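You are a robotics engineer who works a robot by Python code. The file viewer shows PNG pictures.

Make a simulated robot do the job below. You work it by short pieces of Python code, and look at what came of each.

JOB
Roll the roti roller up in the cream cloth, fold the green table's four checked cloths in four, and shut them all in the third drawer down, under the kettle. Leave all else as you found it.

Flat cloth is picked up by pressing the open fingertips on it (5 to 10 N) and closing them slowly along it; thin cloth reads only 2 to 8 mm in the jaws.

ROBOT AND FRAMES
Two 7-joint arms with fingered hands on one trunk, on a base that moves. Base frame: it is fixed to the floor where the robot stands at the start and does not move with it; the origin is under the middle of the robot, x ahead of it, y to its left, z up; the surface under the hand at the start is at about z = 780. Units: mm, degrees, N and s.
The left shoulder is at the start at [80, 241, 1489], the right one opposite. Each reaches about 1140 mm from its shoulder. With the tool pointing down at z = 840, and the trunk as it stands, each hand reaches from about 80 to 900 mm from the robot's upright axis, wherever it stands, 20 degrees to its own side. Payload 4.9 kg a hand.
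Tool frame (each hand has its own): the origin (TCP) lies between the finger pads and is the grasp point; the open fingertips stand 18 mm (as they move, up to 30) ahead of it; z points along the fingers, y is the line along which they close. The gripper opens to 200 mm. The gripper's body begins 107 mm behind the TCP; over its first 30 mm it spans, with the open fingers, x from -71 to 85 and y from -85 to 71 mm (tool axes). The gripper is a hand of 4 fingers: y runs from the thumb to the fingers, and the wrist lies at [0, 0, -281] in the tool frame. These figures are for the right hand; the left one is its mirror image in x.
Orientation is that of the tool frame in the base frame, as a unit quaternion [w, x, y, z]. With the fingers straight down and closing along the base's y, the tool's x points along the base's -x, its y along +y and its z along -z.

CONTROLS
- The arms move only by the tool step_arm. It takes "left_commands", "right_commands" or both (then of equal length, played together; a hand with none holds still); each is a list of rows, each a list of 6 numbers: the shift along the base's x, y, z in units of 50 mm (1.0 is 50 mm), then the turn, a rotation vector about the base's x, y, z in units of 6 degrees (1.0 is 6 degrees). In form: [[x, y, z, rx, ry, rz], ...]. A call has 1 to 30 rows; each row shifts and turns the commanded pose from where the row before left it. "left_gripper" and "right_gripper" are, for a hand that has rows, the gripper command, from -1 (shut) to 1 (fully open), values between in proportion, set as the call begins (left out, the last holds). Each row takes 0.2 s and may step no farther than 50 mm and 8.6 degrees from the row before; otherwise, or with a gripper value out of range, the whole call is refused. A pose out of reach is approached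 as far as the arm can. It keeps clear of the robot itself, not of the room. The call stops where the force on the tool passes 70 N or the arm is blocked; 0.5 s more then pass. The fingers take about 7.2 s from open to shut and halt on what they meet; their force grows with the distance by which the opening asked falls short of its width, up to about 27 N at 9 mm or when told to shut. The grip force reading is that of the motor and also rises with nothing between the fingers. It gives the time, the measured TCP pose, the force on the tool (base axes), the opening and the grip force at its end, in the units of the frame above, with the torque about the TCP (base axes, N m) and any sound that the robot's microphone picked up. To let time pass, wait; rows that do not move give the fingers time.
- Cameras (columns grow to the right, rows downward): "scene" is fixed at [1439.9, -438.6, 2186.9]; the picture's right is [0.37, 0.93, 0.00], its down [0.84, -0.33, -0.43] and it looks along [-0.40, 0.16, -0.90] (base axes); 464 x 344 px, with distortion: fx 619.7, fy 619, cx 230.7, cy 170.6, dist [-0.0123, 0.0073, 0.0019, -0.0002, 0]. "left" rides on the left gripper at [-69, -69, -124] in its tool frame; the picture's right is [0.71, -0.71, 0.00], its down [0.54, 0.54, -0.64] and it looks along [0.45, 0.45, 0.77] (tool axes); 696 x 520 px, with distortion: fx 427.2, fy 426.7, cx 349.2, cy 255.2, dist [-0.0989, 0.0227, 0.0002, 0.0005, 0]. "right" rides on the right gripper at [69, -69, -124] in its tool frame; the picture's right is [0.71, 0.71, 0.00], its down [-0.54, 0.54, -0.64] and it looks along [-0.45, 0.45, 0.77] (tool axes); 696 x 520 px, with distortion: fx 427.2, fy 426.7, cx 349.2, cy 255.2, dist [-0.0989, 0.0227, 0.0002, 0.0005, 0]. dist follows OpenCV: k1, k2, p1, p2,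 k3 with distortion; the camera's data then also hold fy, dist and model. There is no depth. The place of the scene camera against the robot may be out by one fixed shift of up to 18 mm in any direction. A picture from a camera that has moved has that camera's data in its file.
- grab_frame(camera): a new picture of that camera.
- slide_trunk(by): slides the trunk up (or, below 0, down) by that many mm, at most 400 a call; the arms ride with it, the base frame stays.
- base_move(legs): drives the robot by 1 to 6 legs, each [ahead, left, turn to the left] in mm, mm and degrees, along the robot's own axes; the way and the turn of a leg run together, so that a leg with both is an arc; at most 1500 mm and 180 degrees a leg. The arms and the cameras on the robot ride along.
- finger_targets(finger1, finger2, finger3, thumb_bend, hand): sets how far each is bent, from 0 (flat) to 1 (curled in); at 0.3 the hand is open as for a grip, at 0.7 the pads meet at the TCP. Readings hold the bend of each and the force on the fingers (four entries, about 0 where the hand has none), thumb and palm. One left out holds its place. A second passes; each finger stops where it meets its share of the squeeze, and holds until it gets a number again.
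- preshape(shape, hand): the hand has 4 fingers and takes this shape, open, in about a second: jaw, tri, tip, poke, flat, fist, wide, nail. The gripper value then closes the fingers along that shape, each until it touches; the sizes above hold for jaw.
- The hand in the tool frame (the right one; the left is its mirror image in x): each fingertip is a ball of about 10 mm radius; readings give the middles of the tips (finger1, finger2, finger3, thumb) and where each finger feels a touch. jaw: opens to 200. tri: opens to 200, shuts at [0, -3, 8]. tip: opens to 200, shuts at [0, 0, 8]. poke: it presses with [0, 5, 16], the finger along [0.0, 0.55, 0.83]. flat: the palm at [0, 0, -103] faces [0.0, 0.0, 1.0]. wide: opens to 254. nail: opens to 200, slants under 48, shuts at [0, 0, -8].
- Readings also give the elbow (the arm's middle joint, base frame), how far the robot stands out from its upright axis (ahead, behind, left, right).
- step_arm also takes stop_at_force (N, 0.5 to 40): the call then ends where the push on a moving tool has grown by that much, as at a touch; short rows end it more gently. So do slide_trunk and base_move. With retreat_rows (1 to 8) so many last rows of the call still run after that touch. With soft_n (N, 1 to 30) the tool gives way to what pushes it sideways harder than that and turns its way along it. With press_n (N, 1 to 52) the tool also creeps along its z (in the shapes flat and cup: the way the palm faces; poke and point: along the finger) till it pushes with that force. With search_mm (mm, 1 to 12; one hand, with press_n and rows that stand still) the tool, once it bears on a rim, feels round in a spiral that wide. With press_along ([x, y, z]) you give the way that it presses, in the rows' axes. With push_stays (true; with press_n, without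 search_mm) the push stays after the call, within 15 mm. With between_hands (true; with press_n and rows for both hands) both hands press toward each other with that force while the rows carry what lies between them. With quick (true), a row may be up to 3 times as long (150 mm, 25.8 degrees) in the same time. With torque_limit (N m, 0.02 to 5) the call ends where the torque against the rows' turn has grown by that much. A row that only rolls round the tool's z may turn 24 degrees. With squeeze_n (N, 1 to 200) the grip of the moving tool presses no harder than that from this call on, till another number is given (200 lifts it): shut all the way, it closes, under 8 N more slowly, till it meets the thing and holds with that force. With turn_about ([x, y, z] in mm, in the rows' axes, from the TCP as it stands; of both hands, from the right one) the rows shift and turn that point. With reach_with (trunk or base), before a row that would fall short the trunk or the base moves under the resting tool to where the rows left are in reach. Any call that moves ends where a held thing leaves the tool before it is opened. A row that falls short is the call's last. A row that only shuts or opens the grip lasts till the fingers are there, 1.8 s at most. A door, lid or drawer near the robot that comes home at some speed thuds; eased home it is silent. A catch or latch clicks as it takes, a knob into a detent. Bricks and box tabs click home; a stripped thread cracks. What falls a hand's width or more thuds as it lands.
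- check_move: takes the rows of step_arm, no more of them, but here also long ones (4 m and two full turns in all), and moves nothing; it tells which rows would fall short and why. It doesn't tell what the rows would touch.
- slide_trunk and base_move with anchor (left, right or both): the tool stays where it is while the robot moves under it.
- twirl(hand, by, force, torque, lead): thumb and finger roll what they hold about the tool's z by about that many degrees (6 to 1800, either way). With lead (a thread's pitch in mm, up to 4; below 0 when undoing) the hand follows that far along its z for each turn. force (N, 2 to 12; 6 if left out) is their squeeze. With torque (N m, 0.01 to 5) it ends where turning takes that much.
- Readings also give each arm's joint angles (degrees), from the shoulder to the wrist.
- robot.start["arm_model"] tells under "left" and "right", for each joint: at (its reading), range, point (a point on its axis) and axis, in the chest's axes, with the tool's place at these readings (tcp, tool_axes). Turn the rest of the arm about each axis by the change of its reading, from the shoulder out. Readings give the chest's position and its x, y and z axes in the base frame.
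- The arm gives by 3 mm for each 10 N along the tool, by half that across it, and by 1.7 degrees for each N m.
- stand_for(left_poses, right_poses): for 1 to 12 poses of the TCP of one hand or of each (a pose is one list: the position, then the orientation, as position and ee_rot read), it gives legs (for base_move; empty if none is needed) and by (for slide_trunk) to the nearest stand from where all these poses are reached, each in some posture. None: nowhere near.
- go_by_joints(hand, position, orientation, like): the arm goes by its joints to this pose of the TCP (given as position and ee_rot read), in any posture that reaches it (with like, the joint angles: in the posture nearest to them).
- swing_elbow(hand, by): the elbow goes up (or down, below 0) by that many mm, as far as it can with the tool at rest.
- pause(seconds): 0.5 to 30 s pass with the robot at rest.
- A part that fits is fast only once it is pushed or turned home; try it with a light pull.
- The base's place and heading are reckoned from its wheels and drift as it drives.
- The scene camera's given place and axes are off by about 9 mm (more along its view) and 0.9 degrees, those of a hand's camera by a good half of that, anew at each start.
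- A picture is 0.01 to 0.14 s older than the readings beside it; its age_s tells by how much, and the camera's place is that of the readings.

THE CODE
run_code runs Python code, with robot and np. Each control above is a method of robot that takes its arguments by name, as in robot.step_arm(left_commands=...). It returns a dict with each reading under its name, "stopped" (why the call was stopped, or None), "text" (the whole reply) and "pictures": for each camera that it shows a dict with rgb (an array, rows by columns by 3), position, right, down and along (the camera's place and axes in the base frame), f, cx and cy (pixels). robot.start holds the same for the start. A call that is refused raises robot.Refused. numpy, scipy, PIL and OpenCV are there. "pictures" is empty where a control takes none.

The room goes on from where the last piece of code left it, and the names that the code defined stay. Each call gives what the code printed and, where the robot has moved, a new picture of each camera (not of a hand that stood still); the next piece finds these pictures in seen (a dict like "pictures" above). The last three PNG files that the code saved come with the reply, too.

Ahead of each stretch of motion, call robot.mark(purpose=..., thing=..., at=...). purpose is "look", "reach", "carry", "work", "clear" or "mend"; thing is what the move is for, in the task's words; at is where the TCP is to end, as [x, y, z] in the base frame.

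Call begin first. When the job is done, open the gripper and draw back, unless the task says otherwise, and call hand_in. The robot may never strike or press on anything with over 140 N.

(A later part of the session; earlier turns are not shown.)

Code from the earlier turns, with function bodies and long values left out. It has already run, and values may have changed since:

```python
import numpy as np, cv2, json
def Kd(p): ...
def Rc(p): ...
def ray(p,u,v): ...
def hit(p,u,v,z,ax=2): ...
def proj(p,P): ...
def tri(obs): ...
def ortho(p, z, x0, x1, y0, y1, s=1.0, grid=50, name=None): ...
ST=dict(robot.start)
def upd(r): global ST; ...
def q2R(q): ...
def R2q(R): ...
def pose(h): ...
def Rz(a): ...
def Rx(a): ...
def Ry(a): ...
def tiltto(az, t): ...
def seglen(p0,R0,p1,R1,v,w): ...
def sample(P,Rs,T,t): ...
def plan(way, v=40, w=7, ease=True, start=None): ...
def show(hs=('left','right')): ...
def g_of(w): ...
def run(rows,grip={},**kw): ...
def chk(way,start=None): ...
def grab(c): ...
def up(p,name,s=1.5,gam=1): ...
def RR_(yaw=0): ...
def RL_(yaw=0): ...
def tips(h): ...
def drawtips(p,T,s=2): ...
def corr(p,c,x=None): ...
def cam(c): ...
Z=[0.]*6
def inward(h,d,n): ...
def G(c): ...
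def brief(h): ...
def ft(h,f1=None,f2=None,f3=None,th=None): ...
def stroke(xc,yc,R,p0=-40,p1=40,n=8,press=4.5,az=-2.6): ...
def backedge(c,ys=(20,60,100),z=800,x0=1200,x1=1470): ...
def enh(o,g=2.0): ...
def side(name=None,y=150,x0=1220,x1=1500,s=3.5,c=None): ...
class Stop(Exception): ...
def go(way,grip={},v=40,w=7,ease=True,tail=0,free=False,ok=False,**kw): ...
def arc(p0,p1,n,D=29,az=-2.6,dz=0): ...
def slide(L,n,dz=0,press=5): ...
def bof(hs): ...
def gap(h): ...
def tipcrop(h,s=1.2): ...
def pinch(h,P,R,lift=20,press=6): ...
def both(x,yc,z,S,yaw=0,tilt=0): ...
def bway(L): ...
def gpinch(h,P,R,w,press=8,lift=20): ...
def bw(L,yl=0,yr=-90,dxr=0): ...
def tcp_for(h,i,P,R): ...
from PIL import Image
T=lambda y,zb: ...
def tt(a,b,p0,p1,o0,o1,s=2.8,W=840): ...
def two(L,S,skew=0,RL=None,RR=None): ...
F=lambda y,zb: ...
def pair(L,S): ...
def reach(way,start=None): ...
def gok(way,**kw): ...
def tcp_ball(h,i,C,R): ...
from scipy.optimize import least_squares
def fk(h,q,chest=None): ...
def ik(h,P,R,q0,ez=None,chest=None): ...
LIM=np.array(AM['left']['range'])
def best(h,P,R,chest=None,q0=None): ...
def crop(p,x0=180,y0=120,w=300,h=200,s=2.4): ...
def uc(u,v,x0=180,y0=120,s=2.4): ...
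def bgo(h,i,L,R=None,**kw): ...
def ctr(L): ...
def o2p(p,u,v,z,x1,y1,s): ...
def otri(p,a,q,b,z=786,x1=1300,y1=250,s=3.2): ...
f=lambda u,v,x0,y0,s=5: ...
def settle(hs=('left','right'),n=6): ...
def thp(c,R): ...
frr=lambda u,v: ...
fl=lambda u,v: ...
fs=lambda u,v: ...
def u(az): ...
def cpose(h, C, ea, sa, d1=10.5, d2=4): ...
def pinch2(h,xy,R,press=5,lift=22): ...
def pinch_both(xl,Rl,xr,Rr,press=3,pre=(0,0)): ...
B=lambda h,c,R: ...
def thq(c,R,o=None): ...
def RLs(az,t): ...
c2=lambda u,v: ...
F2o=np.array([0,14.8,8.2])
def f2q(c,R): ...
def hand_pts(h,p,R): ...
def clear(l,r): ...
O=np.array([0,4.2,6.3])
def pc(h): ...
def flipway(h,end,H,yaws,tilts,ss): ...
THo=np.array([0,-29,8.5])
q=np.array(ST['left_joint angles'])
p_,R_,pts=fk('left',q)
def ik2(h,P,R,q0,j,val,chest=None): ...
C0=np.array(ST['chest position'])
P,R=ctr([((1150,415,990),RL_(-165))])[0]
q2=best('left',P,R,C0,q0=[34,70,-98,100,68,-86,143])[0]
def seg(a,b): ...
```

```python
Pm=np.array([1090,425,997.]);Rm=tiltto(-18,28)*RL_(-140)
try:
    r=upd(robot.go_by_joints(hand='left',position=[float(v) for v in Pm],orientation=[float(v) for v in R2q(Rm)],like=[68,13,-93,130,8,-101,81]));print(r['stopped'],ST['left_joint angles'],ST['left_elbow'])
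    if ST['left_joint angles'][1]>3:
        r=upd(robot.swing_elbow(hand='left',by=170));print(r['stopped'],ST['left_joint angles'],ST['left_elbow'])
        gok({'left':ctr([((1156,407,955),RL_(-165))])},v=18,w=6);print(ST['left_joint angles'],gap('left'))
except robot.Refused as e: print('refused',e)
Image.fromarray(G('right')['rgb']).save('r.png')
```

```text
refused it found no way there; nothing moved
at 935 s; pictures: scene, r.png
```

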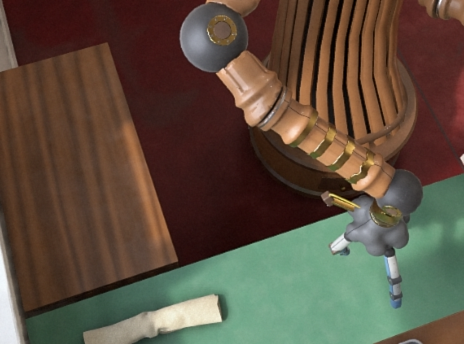

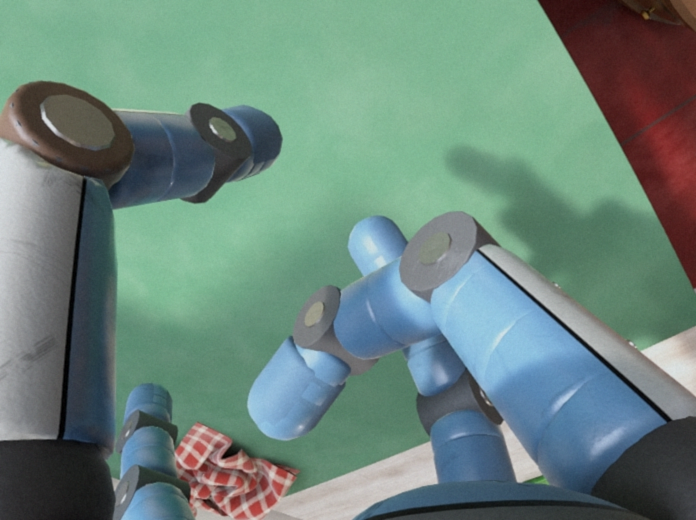

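```python
def feas(h,P,R,chest,q0,dmin=195):
    mid=LIM.mean(1);hw=(LIM[:,1]-LIM[:,0])/2
    def f(q):
        p,Rr,pts=fk(h,q,chest);m=hw-np.abs(q-mid);d=np.linalg.norm(pts[3][:2]-chest[:2])
        return list(p-P)+list(200*(Rr*R.inv()).as_rotvec())+list(.1*np.maximum(0,12-m))+[.05*max(0,dmin+20-d)]+list(.001*(q-q0))
    s=least_squares(f,np.array(q0,float));m=hw-np.abs(s.x-mid);e=fk(h,s.x,chest)[2][3]
    return round(m.min()),round(np.linalg.norm(e[:2]-chest[:2])),int(s.x[1])
PP=ctr([((1156,407,950),RL_(-165)),((1098,469,852),RL_(-175)),((1050,520,778),RL_(-200))])
for d in ((60,0,0),(60,60,0),(100,60,0),(60,120,0),(100,120,-80),(60,60,-120),(100,0,-120),(40,0,-160),(60,200,-100)):
    print(d,[feas('left',p,R,C0+d,q) for p,R in PP])
for tgt in ((1080,470,990),(1040,500,990)):
    chk({'left':[(tgt,tiltto(-15,28)*RL_(-140))]})
```

```text
(60, 0, 0) [(5, 215, -53), (7, 210, -57), (5, 210, -56)]
(60, 60, 0) [(8, 211, -56), (5, 208, -61), (5, 208, -60)]
(100, 60, 0) [(3, 204, -62), (0, 205, -65), (2, 207, -64)]
(60, 120, 0) [(7, 208, -58), (2, 205, -64), (2, 207, -64)]
(100, 120, -80) [(3, 200, -62), (-3, 198, -69), (-4, 201, -70)]
(60, 60, -120) [(5, 235, -60), (5, 206, -61), (2, 206, -63)]
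(100, 0, -120) [(6, 226, -60), (4, 207, -61), (3, 208, -62)]
(40, 0, -160) [(-2, 275, -64), (4, 227, -56), (6, 211, -56)]
(60, 200, -100) [(7, 215, -58), (-1, 198, -66), (-4, 198, -70)]
every row is in reach
left fingertips at the last pose, as now bent (base frame): [[1168.0, 385.0, 1058.0], [1094.0, 479.0, 987.0], [1071.0, 461.0, 1051.0], [1079.0, 464.0, 984.0]]
every row is in reach
left fingertips at the last pose, as now bent (base frame): [[1128.0, 415.0, 1058.0], [1054.0, 509.0, 987.0], [1031.0, 491.0, 1051.0], [1039.0, 494.0, 984.0]]
at 935 s; pictures: scene
```

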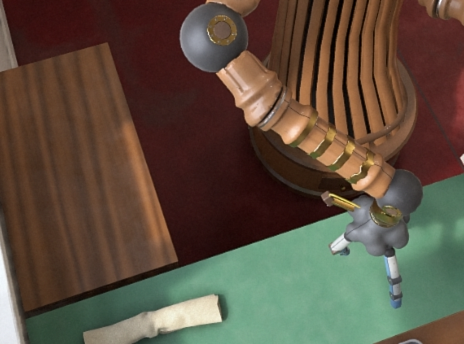

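```python
r=upd(robot.base_move(legs=[[60,0,0]]));print(r['stopped'],ST['robot x, y, heading']);brief('left');pl1=G('left')
W1=ctr([((1156,407,950),RL_(-160)),((1150,413,920),RL_(-165)),((1130,435,890),RL_(-168)),((1098,469,852),RL_(-175))])
W2=ctr([((1071,498,805),RL_(-190)),((1052,518,780),RL_(-200))])
if reach({'left':W1+W2}):
    gok({'left':W1},v=18,w=7);brief('left');print(gap('left'),ST['left_joint angles'],ST['left_elbow'])
    pl2=G('left');Image.fromarray(np.hstack([pl1['rgb'],pl2['rgb']])).save('l.png')
```

```text
None [583.7, 339.6, 0.0]
left 936.9 [1156.6, 407.4, 987.6] F [0.0, -0.7, -0.6] w 125.6 g 0.0 b [0.03, 0.68, 1.0, 0.7] tips [[-140.3, -9.3], [14.7, 7.1], [-25.8, -56.1], [-7.0, 4.8]] 
left 941.2 [1096.7, 463.9, 858.7] F [-0.3, -0.8, -0.5] w 125.6 g 0.1 b [0.03, 0.68, 1.0, 0.7] tips [[-140.3, -9.3], [15.2, 8.1], [-25.8, -56.1], [-7.0, 4.8]] 
22.630510378690094 [95.1, -47.6, -73.1, 112.3, -44.8, -92.9, 52.1] [727.0, 267.0, 1147.0]
at 941 s; pictures: scene, right, left, l.png
```

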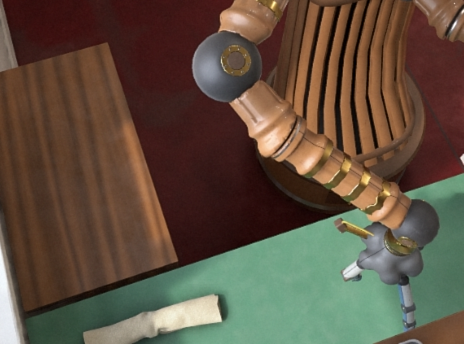

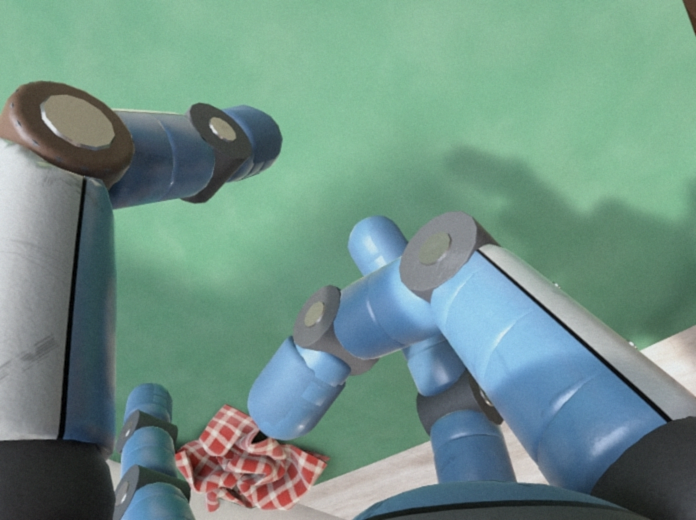

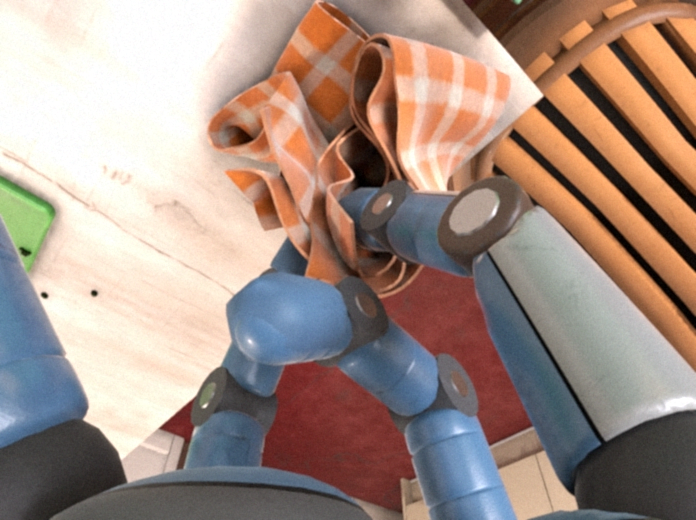

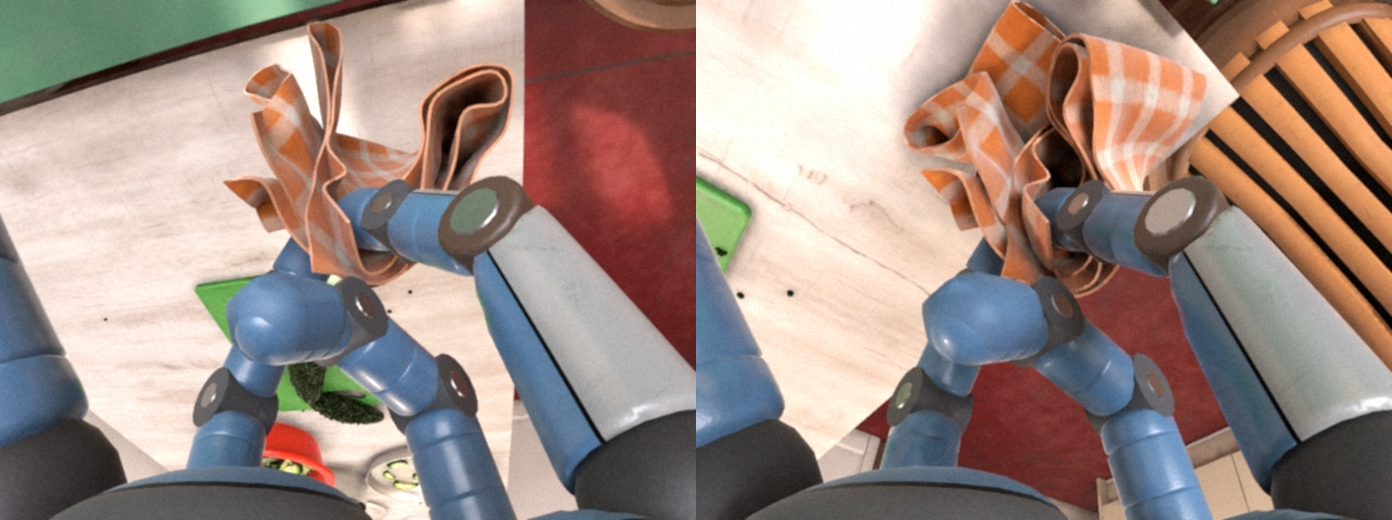

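```python
print(tri([(pl1,410,292),(pl2,95,293)]),tri([(pl1,388,313),(pl2,44,296)]))
for z in (745,755,765): print(z,hit(pl2,543,96,z).round(),hit(pl2,130,455,z).round(),hit(pl1,524,10,z).round(),hit(pl1,516,400,z).round())
```

```text
(array([1166. ,  682.6,  761.4]), array([0.6, 0.6])) (array([1198.4,  715.4,  760.4]), array([1.5, 1.5]))
745 [1023.  381.  745.] [1037.  975.  745.] [1028.  409.  745.] [1040. 1001.  745.]
755 [1028.  382.  755.] [1042.  950.  755.] [1031.  406.  755.] [1043.  982.  755.]
765 [1034.  382.  765.] [1047.  926.  765.] [1034.  404.  765.] [1045.  963.  765.]
at 941 s; pictures: none, as the robot has not moved
```

```python
W2=ctr([((1075,495,812),RL_(-195)),((1054,520,783),RL_(-220))])
gok({'left':W2},v=12,w=7);brief('left');print(gap('left'),ST['left_joint angles'],ST['left_elbow'])
Image.fromarray(G('right')['rgb']).save('r.png')
```

```text
left 944.2 [1057.3, 517.7, 789.2] F [-0.3, -1.1, -0.7] w 125.6 g 0.1 b [0.03, 0.68, 1.0, 0.71] tips [[-140.3, -9.3], [15.4, 8.1], [-25.8, -56.1], [-5.5, 5.5]] 
21.456467556426894 [94.3, -45.3, -61.8, 111.0, -38.7, -86.5, 91.5] [718.0, 284.0, 1129.0]
at 944 s; pictures: scene, left, r.png
```

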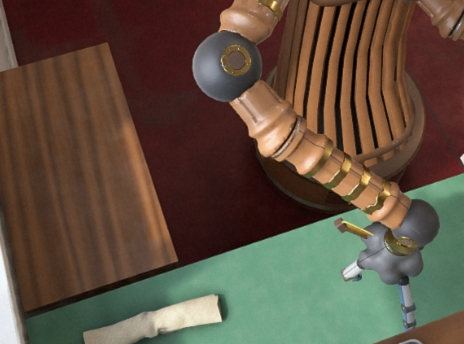

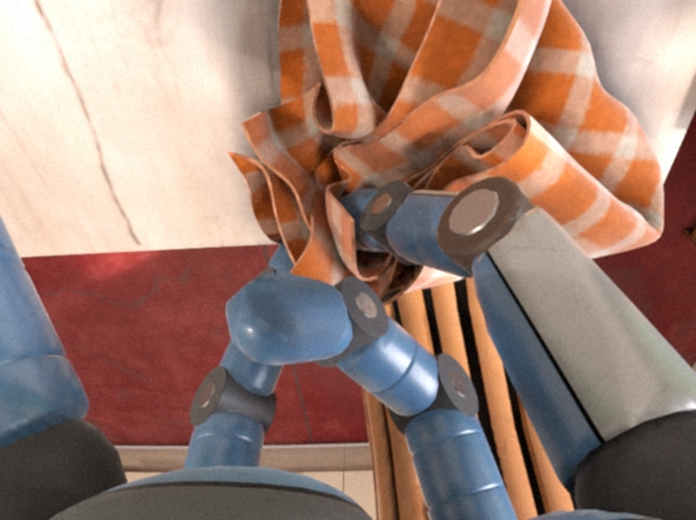

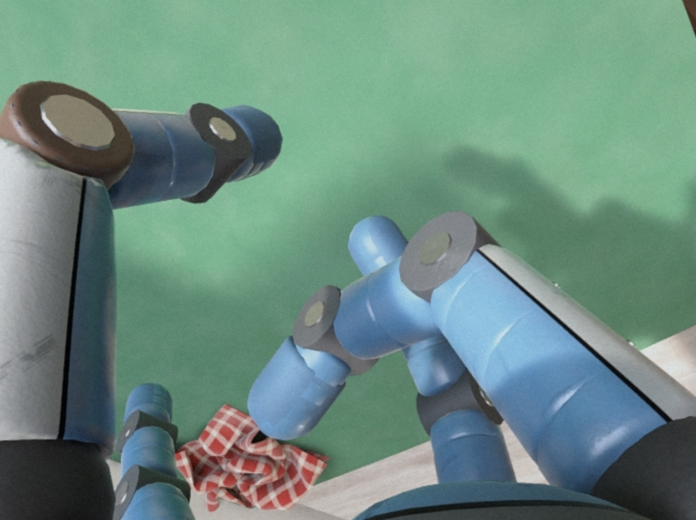

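```python
robot.mark(purpose='clear',thing='orange checked cloth',at=[1030,545,900])
ft('left',None,.55,None,.68);f0=G('left')['rgb']
p=pose('left')[0]
gok({'left':[(p+[-14,15,2],None),(p+[-24,26,14],None),(p+[-26,28,60],None),((1085,520,915),RL_(-180))]},v=16,w=7)
pl=G('left');Image.fromarray(np.hstack([f0,pl['rgb']])).save('l.png');Image.fromarray(ortho(pl,768,980,1240,350,610,s=3.2)).save('o.png')
```

```text
left 945.5 [1057.2, 517.7, 789.0] F [-0.3, -1.1, -1.5] w 126.4 g 0.1 b [0.03, 0.6, 1.0, 0.69] tips [[-140.3, -9.3], [35.3, 6.0], [-25.8, -56.1], [-12.3, 5.8]]
at 949 s; pictures: scene, left, l.png, o.png
```

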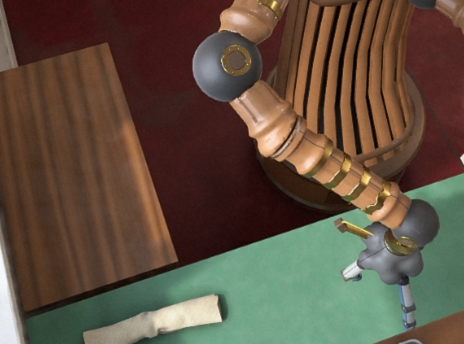

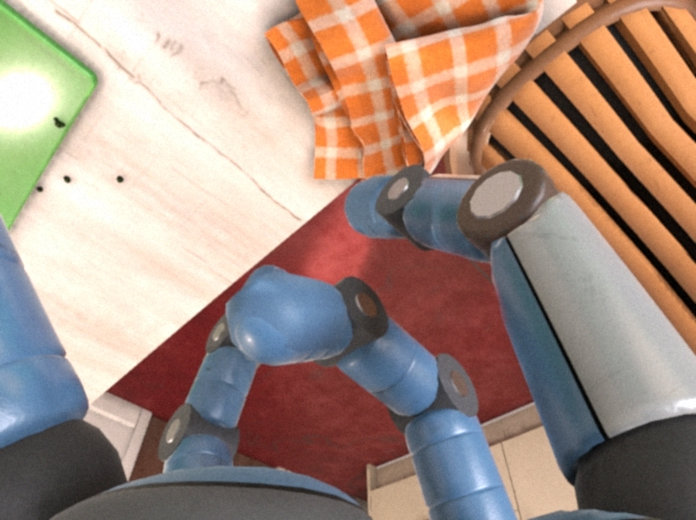

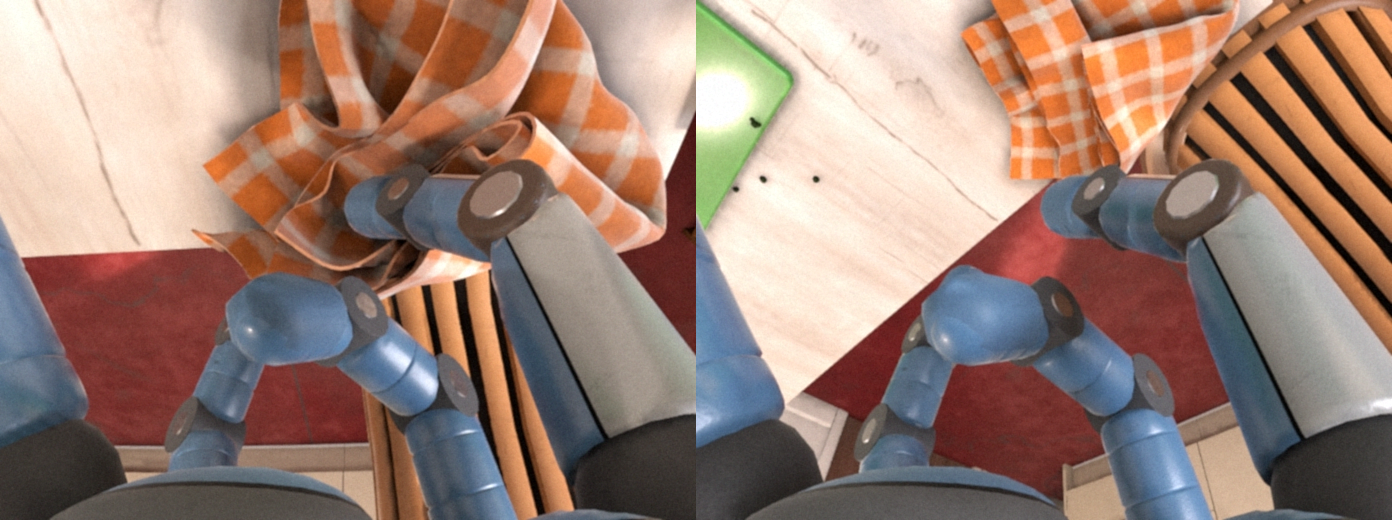

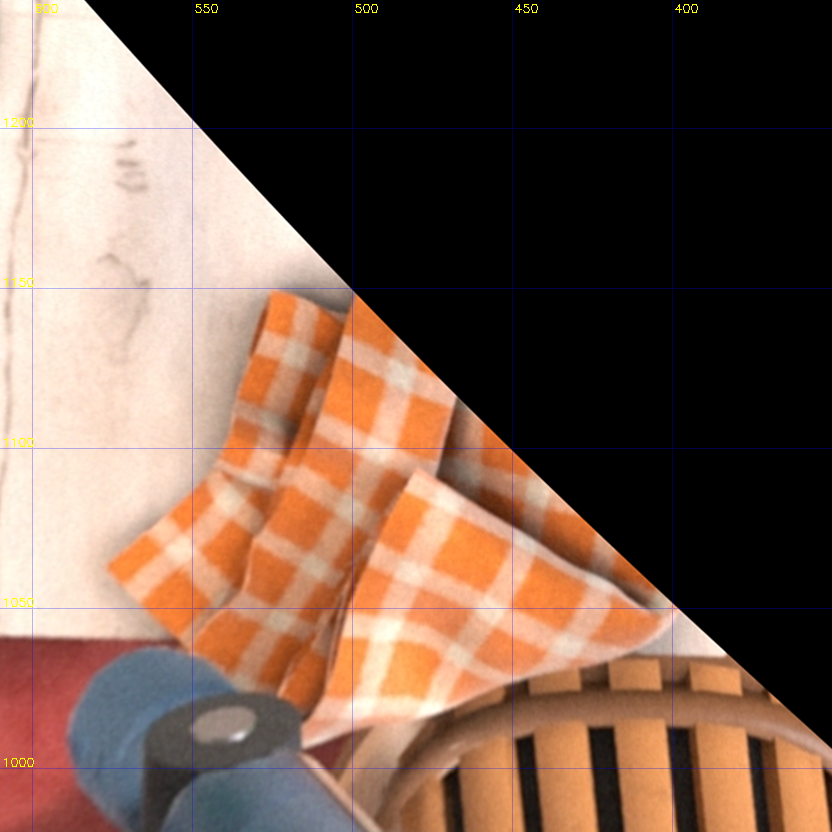

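```python
robot.mark(purpose='mend',thing='orange checked cloth',at=[1050,560,960])
q=np.array(ST['left_joint angles']);C0=np.array(ST['chest position'])
def gbj(h,P,R,like):
    try:
        r=upd(robot.go_by_joints(hand=h,position=[float(v) for v in P],orientation=[float(v) for v in R2q(R)],like=[float(v) for v in like]));print(r['stopped'],ST[h+'_joint angles'],ST[h+'_elbow']);return True
    except robot.Refused as e: print('refused',e);return False
for P,R in (((1050,560,930),RL_(-20)),((1050,560,1000),RL_(-20)),((1050,600,1100),RL_(-20))):
    x=best('left',np.array(P,float),R,C0,q0=[70,60,-120,120,45,-80,10]);s=seg(q,x[0]);print(P,x[:2],s[:,2].min().round())
for P,R in (((1050,560,930),RL_(-20)),((1050,560,1000),RL_(-20))):
    if gbj('left',P,R,best('left',np.array(P,float),R,C0,q0=[70,60,-120,120,45,-80,10])[0]): break
```

```text
(1050, 560, 930) (array([  63.,   67., -115.,  126.,   57.,  -85.,   -1.]), 21) 917.0
(1050, 560, 1000) (array([  61.,   76., -110.,  131.,   66.,  -85.,    4.]), 16) 917.0
(1050, 600, 1100) (array([  66.,   87., -101.,  136.,   80.,  -85.,    1.]), 11) 917.0
None [64.5, 66.6, -114.9, 127.1, 56.6, -85.9, -1.0] [867.0, 932.0, 1264.1]
at 957 s; pictures: scene, left
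```

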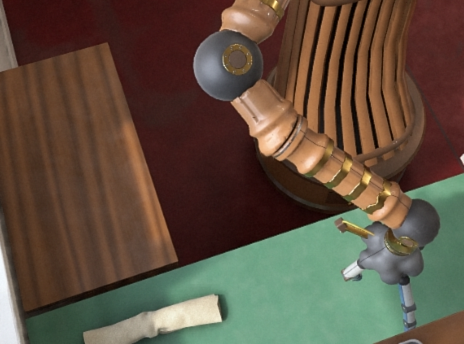

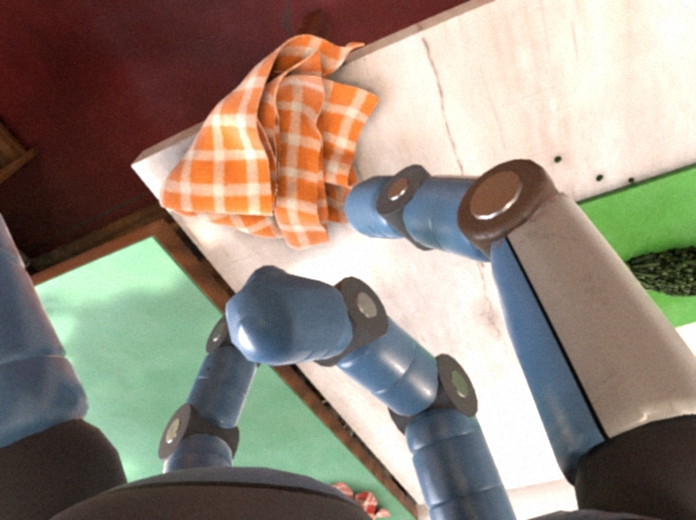

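```python
import inspect
pl=G('left'); ps=G('scene')
Image.fromarray(pl['rgb']).save('l.png')
Image.fromarray(ps['rgb']).resize((1392,1032),Image.LANCZOS).save('s.png')
```

```text
at 957 s; pictures: l.png, s.png
```

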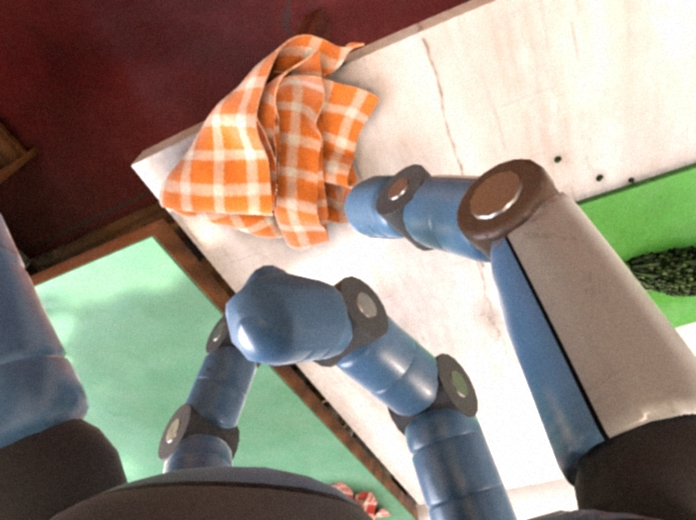

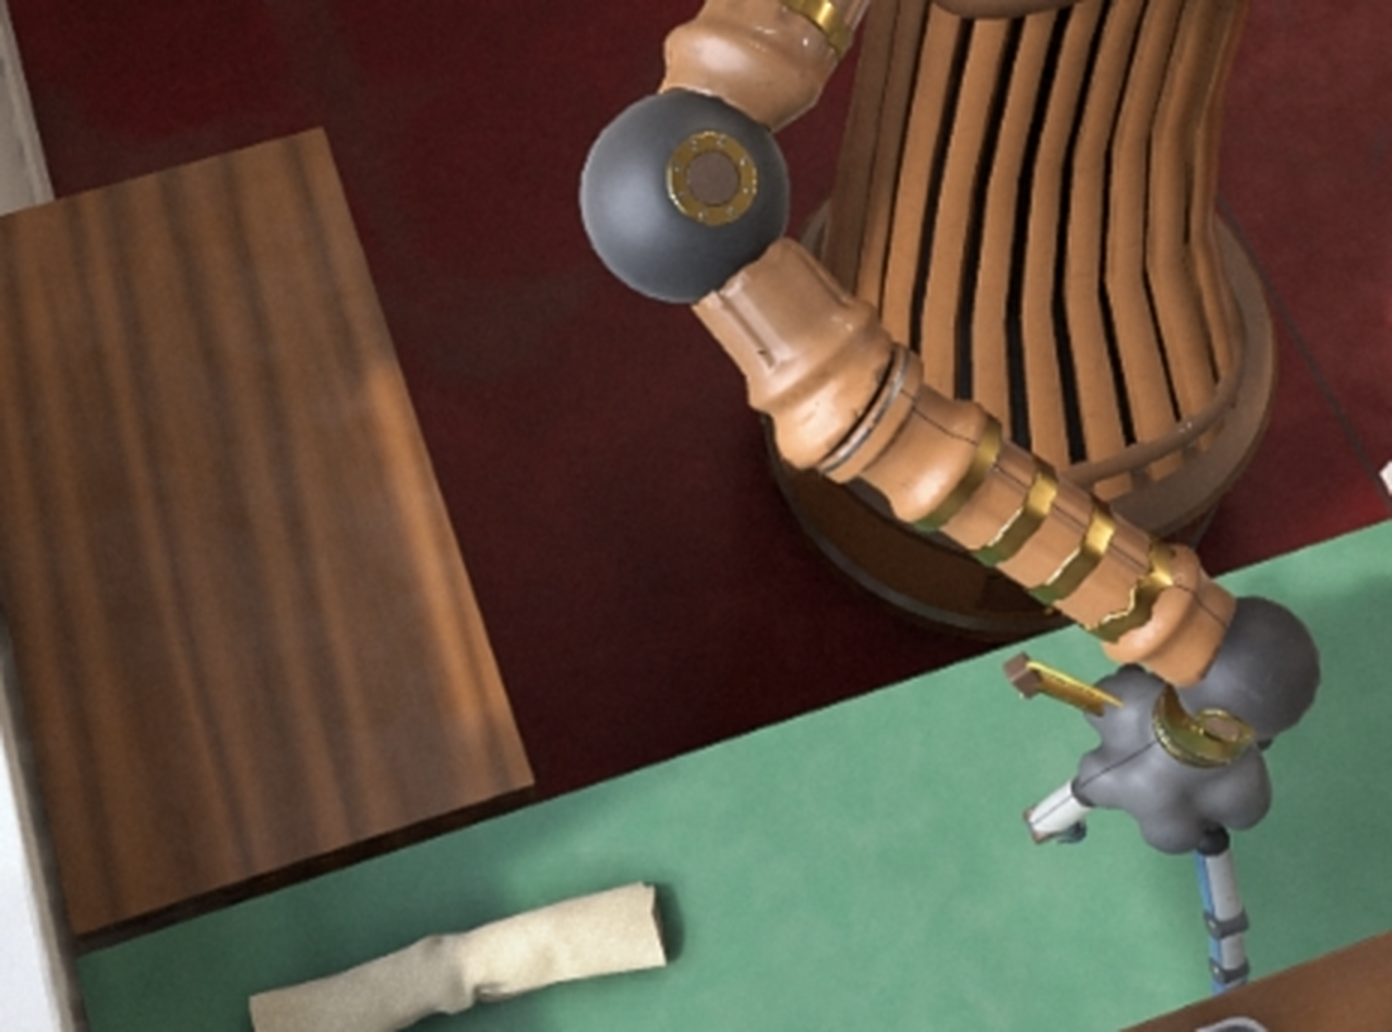

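```python
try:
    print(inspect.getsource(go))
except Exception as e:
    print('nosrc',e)
import dis
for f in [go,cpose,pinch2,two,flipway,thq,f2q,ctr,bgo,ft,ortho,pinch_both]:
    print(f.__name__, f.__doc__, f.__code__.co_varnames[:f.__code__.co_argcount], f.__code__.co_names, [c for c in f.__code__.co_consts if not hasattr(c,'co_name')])
crop(pl,130,10,300,260,4).save('l.png') if hasattr(crop(pl,130,10,300,260,4),'save') else print(type(crop(pl,130,10,300,260,4)))
o=ortho(pl,765,950,1250,330,650,3,50)
print(type(o))
```

```text
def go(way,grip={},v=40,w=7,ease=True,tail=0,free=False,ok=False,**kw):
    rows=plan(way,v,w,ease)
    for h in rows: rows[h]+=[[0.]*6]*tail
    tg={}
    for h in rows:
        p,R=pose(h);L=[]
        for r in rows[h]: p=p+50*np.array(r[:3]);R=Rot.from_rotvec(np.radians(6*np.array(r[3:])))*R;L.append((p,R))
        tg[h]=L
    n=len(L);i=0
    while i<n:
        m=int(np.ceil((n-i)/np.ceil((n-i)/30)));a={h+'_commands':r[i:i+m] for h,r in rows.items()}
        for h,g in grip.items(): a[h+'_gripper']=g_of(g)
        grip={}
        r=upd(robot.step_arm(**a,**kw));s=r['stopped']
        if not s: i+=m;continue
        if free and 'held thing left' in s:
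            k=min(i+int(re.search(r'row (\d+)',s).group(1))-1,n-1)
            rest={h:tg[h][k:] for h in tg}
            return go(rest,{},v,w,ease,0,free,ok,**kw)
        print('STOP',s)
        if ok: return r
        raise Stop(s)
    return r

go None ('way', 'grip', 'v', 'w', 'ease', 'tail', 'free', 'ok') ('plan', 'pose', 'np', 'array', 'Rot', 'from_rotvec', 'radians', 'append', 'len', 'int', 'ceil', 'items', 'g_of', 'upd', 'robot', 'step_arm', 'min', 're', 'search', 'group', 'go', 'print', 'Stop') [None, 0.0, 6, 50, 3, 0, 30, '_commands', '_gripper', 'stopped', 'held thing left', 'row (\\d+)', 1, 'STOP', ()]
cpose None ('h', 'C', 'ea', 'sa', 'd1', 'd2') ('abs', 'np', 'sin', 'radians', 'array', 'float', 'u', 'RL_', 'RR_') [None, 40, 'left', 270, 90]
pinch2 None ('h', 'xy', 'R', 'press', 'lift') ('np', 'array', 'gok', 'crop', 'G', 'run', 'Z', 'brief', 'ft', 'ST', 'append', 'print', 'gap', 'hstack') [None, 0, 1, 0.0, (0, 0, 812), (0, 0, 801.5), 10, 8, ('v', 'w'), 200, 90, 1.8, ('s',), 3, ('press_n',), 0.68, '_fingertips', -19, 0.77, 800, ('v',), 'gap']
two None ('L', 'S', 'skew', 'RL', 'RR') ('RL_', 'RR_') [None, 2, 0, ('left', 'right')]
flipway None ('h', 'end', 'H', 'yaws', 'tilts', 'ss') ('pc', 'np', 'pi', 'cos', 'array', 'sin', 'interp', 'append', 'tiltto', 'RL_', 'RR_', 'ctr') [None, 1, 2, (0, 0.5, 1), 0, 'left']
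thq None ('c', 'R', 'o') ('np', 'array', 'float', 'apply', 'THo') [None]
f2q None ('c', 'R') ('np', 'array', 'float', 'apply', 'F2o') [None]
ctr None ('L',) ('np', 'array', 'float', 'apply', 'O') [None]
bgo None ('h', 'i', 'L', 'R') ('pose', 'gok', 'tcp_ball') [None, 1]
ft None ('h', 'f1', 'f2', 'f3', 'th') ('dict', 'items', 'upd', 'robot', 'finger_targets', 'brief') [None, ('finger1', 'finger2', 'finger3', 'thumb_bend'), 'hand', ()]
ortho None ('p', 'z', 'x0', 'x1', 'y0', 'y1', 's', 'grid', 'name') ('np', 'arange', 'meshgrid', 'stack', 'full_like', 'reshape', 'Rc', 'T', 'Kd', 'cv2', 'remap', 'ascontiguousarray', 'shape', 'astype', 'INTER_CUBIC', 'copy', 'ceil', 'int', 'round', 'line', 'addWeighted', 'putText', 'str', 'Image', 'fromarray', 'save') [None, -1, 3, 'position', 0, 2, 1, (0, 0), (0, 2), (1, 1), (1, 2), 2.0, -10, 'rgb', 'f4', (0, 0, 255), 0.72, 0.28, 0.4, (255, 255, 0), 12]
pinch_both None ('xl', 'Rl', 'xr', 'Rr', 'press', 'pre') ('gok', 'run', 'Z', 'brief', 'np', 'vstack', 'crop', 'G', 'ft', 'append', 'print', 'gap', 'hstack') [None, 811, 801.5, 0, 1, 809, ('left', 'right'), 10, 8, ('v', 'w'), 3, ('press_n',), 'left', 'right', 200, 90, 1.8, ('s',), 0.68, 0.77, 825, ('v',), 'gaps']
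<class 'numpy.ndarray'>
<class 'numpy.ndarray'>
at 957 s; pictures: none, as the robot has not moved
```

```python
print(O,THo,F2o)
Image.fromarray(crop(pl,130,10,300,260,4)).save('l.png')
Image.fromarray(ortho(pl,765,950,1250,330,650,3,50)).save('o.png')
```

```text
[0.  4.2 6.3] [  0.  -29.    8.5] [ 0.  14.8  8.2]
at 957 s; pictures: l.png, o.png
```

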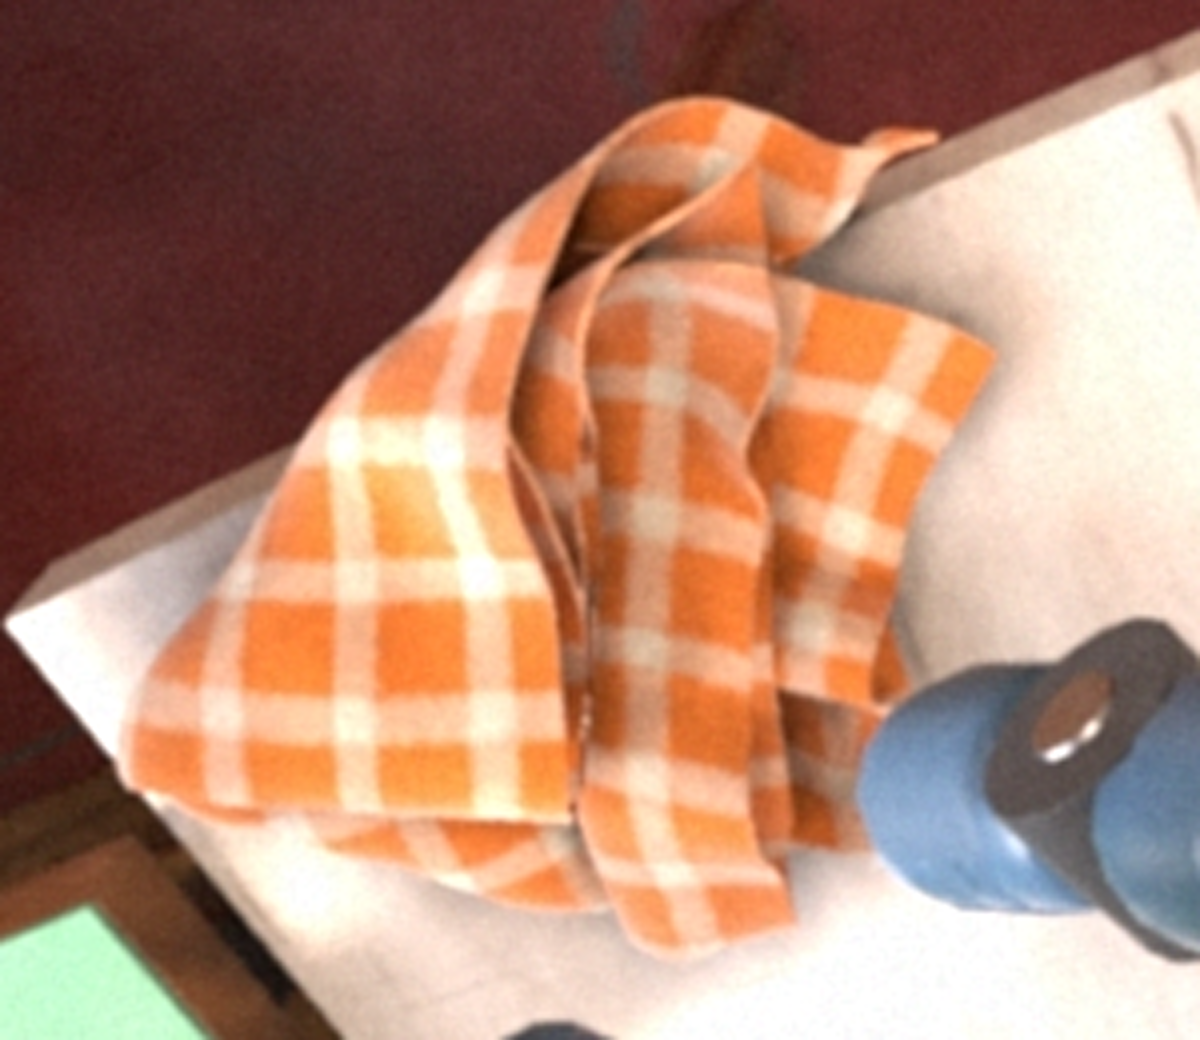

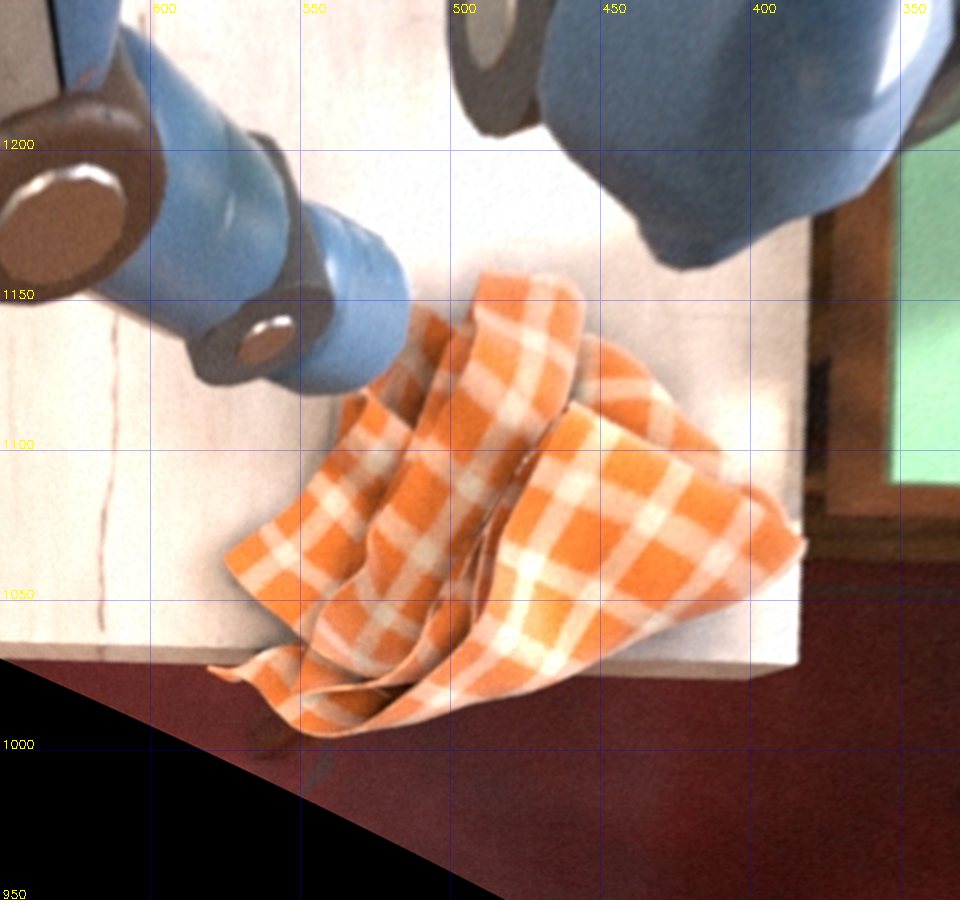

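```python
print({k:v for k,v in ST.items() if 'left' in k})
K3=hit(pl,130+996/4,10+353/4,763);E1_=hit(pl,130+873/4,10+703/4,768);E2_=hit(pl,130+800/4,10+278/4,764)
print(K3,E1_,E2_)
ea=np.degrees(np.arctan2(*(E1_-K3)[1::-1]));sa=np.degrees(np.arctan2(*(E2_-K3)[1::-1]));print(ea,sa)
xy,R=cpose('left',K3[:2],ea,sa,d1=11);print(xy,270-ea)
robot.mark(purpose='mend',thing='orange checked cloth',at=[float(xy[0]),float(xy[1]),781])
gok({'left':[((*xy,812),R)]},v=30)
ft('left',None,.68,None,.585)
p=G('left');im=p['rgb'].copy()
for i in (1,3):
    t=tips('left')[i];q=proj(p,[t[0],t[1],763])[0];cv2.circle(im,tuple(int(a) for a in q),3,(0,0,255),-1)
Image.fromarray(cv2.resize(im[40:340,130:530],None,fx=3,fy=3,interpolation=cv2.INTER_CUBIC)).save('l.png')
print(tips('left'))
Image.fromarray(ortho(p,763,980,1180,450,650,4,50)).save('o.png')
```

```text
{'left_position': [1050.2, 560.1, 930.1], 'left_ee_rot': [0.001, 0.985, 0.174, -0.002], 'left_wrist_force': [-0.5, -1.3, -0.5], 'left_ft_torque': [0.33, 0.04, 0.01], 'left_width': 126.4, 'left_grasp_force': 0.1, 'left_shape': 'fingers', 'left_bend': [0.03, 0.55, 1.0, 0.69], 'left_finger forces': [0.1, 0.1, 0.0, 0.0, 0.0, 0.0], 'left_fingertips': [[-140.3, -0.1, -9.3], [-0.4, 47.6, 8.5], [-25.8, 0.1, -56.1], [-0.5, -12.3, 5.8]], 'left_joint angles': [64.5, 66.6, -114.9, 127.1, 56.6, -85.9, -1.0], 'left_elbow': [867.0, 932.0, 1264.1], 'trunk travel left (down, up)': [-475.0, 365.0], "left joints allow a turn about the tool's z of": [240.0, -130.0], 'left_mean force': [-0.1, -0.99, -1.26], 'stopped in row 1 (left hand)': 'the held thing left the tool; the commanded pose is now the measured one', 'stopped in row 3 (left hand)': 'the held thing left the tool; the commanded pose is now the measured one', 'stopped in row 4 (left hand)': 'the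 held thing left the tool; the commanded pose is now the measured one', 'left_touch': [None, None, None, [1.7, -18.5, 12.6]], 'left hand out of reach, approached as far as the arm can': 'row 5 (row 5: joint 1, 3 at its end (1 is at the shoulder); short by 4.0 mm and 0.0 degrees)', 'stopped in row 17 (left hand)': 'the held thing left the tool; the commanded pose is now the measured one', 'stopped in row 8 (left hand)': 'the held thing left the tool; the commanded pose is now the measured one', 'stopped in row 6 (left hand)': 'the held thing left the tool; the commanded pose is now the measured one'}
[1065.1  575.7  763. ] [1116.3  528.4  768. ] [1039.1  551.1  764. ]
-42.73506128760087 -136.61238742944892
[1089.4  538.3] 312.73506128760084
left 960.4 [1089.0, 537.9, 811.7] F [-0.1, -0.9, 0.2] w 131.4 g 0.0 b [0.03, 0.62, 1.0, 0.58] tips [[-140.3, -9.3], [26.4, 11.4], [-25.8, -56.1], [-39.2, 8.1]] 
[[ 993.5  435.1  820.7]
 [1108.2  519.8  800.3]
 [1071.4  518.9  867.8]
 [1059.9  564.2  803.6]]
at 960 s; pictures: scene, left, l.png, o.png
```

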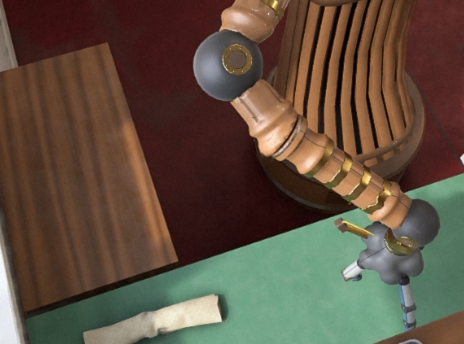

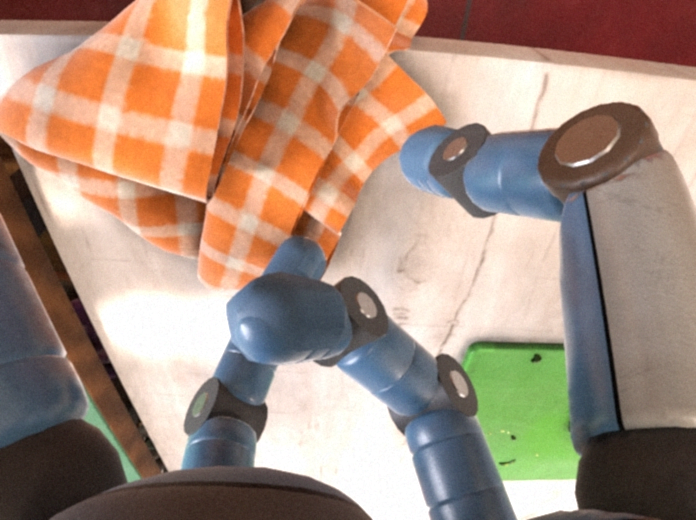

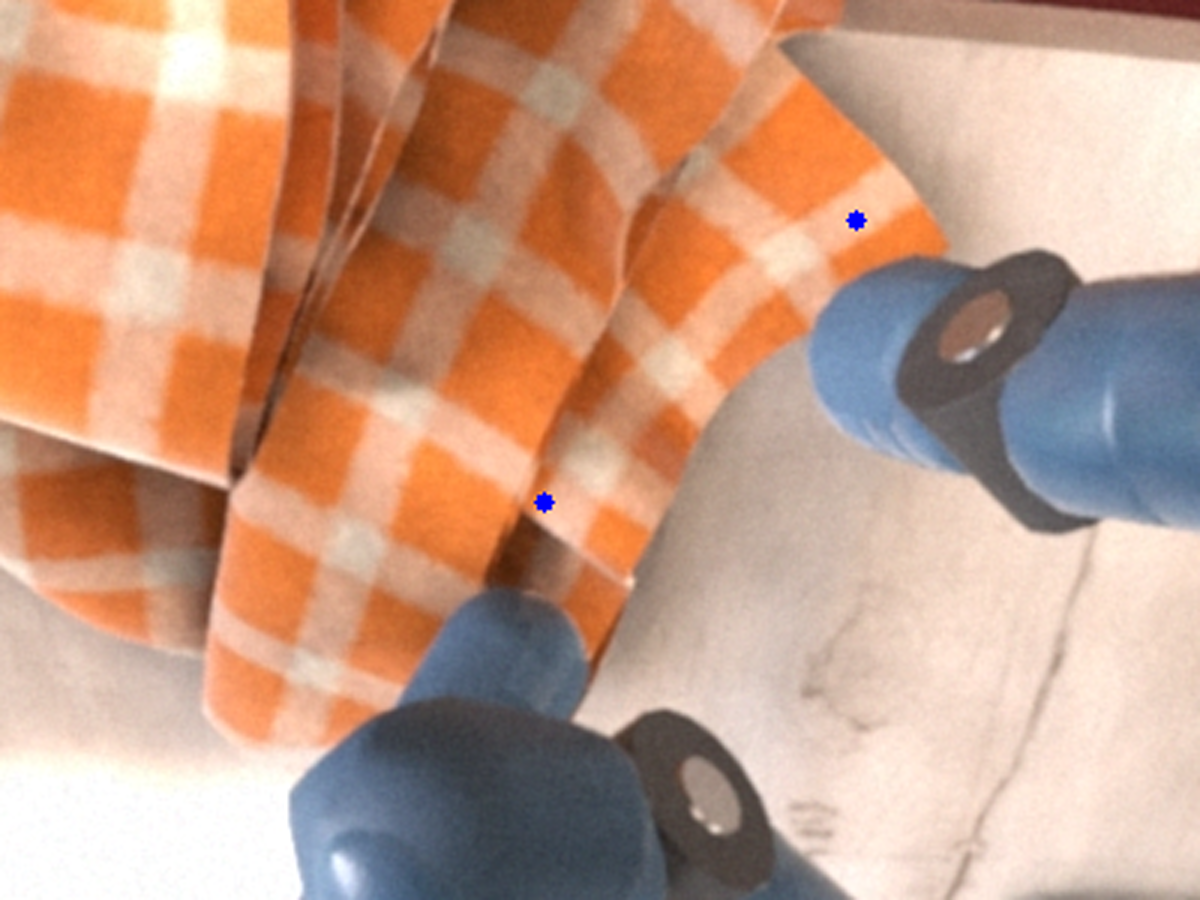

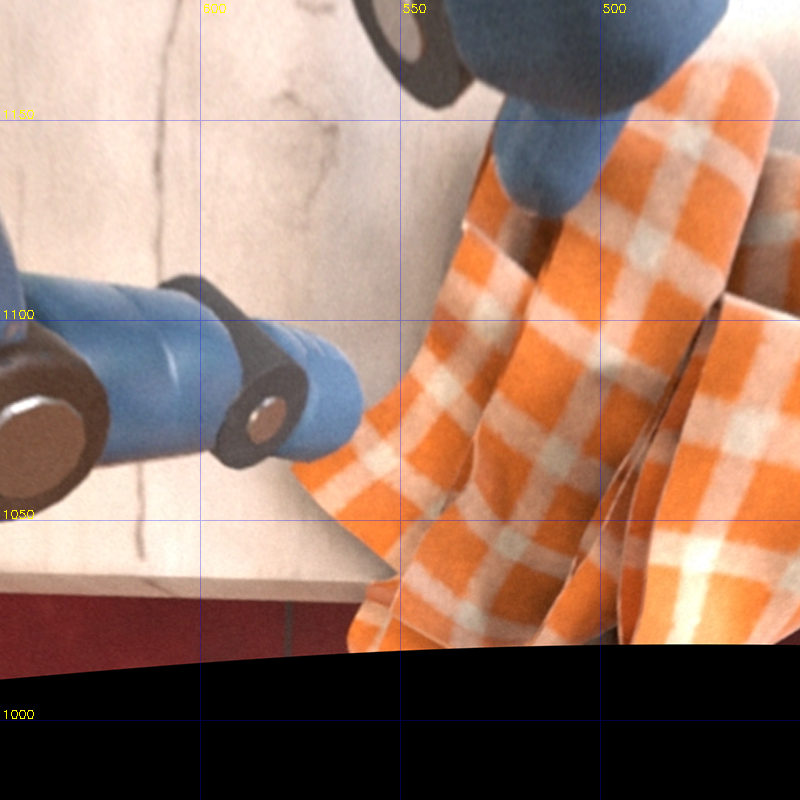

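```python
def pinch2(h,xy,R,press=3,lift=22,zt=781):
    P=np.array([xy[0],xy[1],zt-781.])
    gok({h:[(P+[0,0,812],R),(P+[0,0,801.5],None)]},v=10,w=8);fr=[crop(G(h),200,90,s=1.8)]
    run({h:[Z]*3},press_n=press);brief(h)
    ft(h,None,.68,None,.68)
    if ST[h+'_fingertips'][3][1]<-19: ft(h,None,.68,None,.68)
    fr.append(crop(G(h),200,90,s=1.8));ft(h,None,.77,None,.77)
    gok({h:[(P+[0,0,800+lift],None)]},v=10);fr.append(crop(G(h),200,90,s=1.8));print('gap',gap(h))
    return np.hstack(fr)
xy,R=cpose('left',(1064.5,576.5),-38,-134,d1=11,d2=3);print(xy)
Image.fromarray(pinch2('left',xy,R,zt=761.5,lift=30)).save('l.png')
```

```text
[1090.7  542.1]
left 962.6 [1091.3, 541.6, 781.1] F [-0.2, -1.4, 2.4] w 131.4 g 0.2 b [0.03, 0.68, 1.0, 0.58] tips [[-140.3, -9.3], [14.0, 8.1], [-25.8, -56.1], [-39.2, 8.1]] 
left 963.9 [1091.2, 541.8, 781.1] F [-1.7, -1.2, 2.3] w 125.6 g 0.1 b [0.03, 0.68, 1.0, 0.73] tips [[-140.3, -9.3], [14.8, 8.2], [-25.8, -56.1], [-5.0, 5.8]] 
left 965.4 [1091.1, 541.8, 780.7] F [-1.2, -2.1, -0.2] w 125.6 g 0.0 b [0.03, 0.69, 1.0, 0.7] tips [[-140.3, -9.3], [12.5, 6.6], [-25.8, -56.1], [-5.9, 5.0]] 
gap 18.471870506258966
at 967 s; pictures: scene, left, l.png
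```

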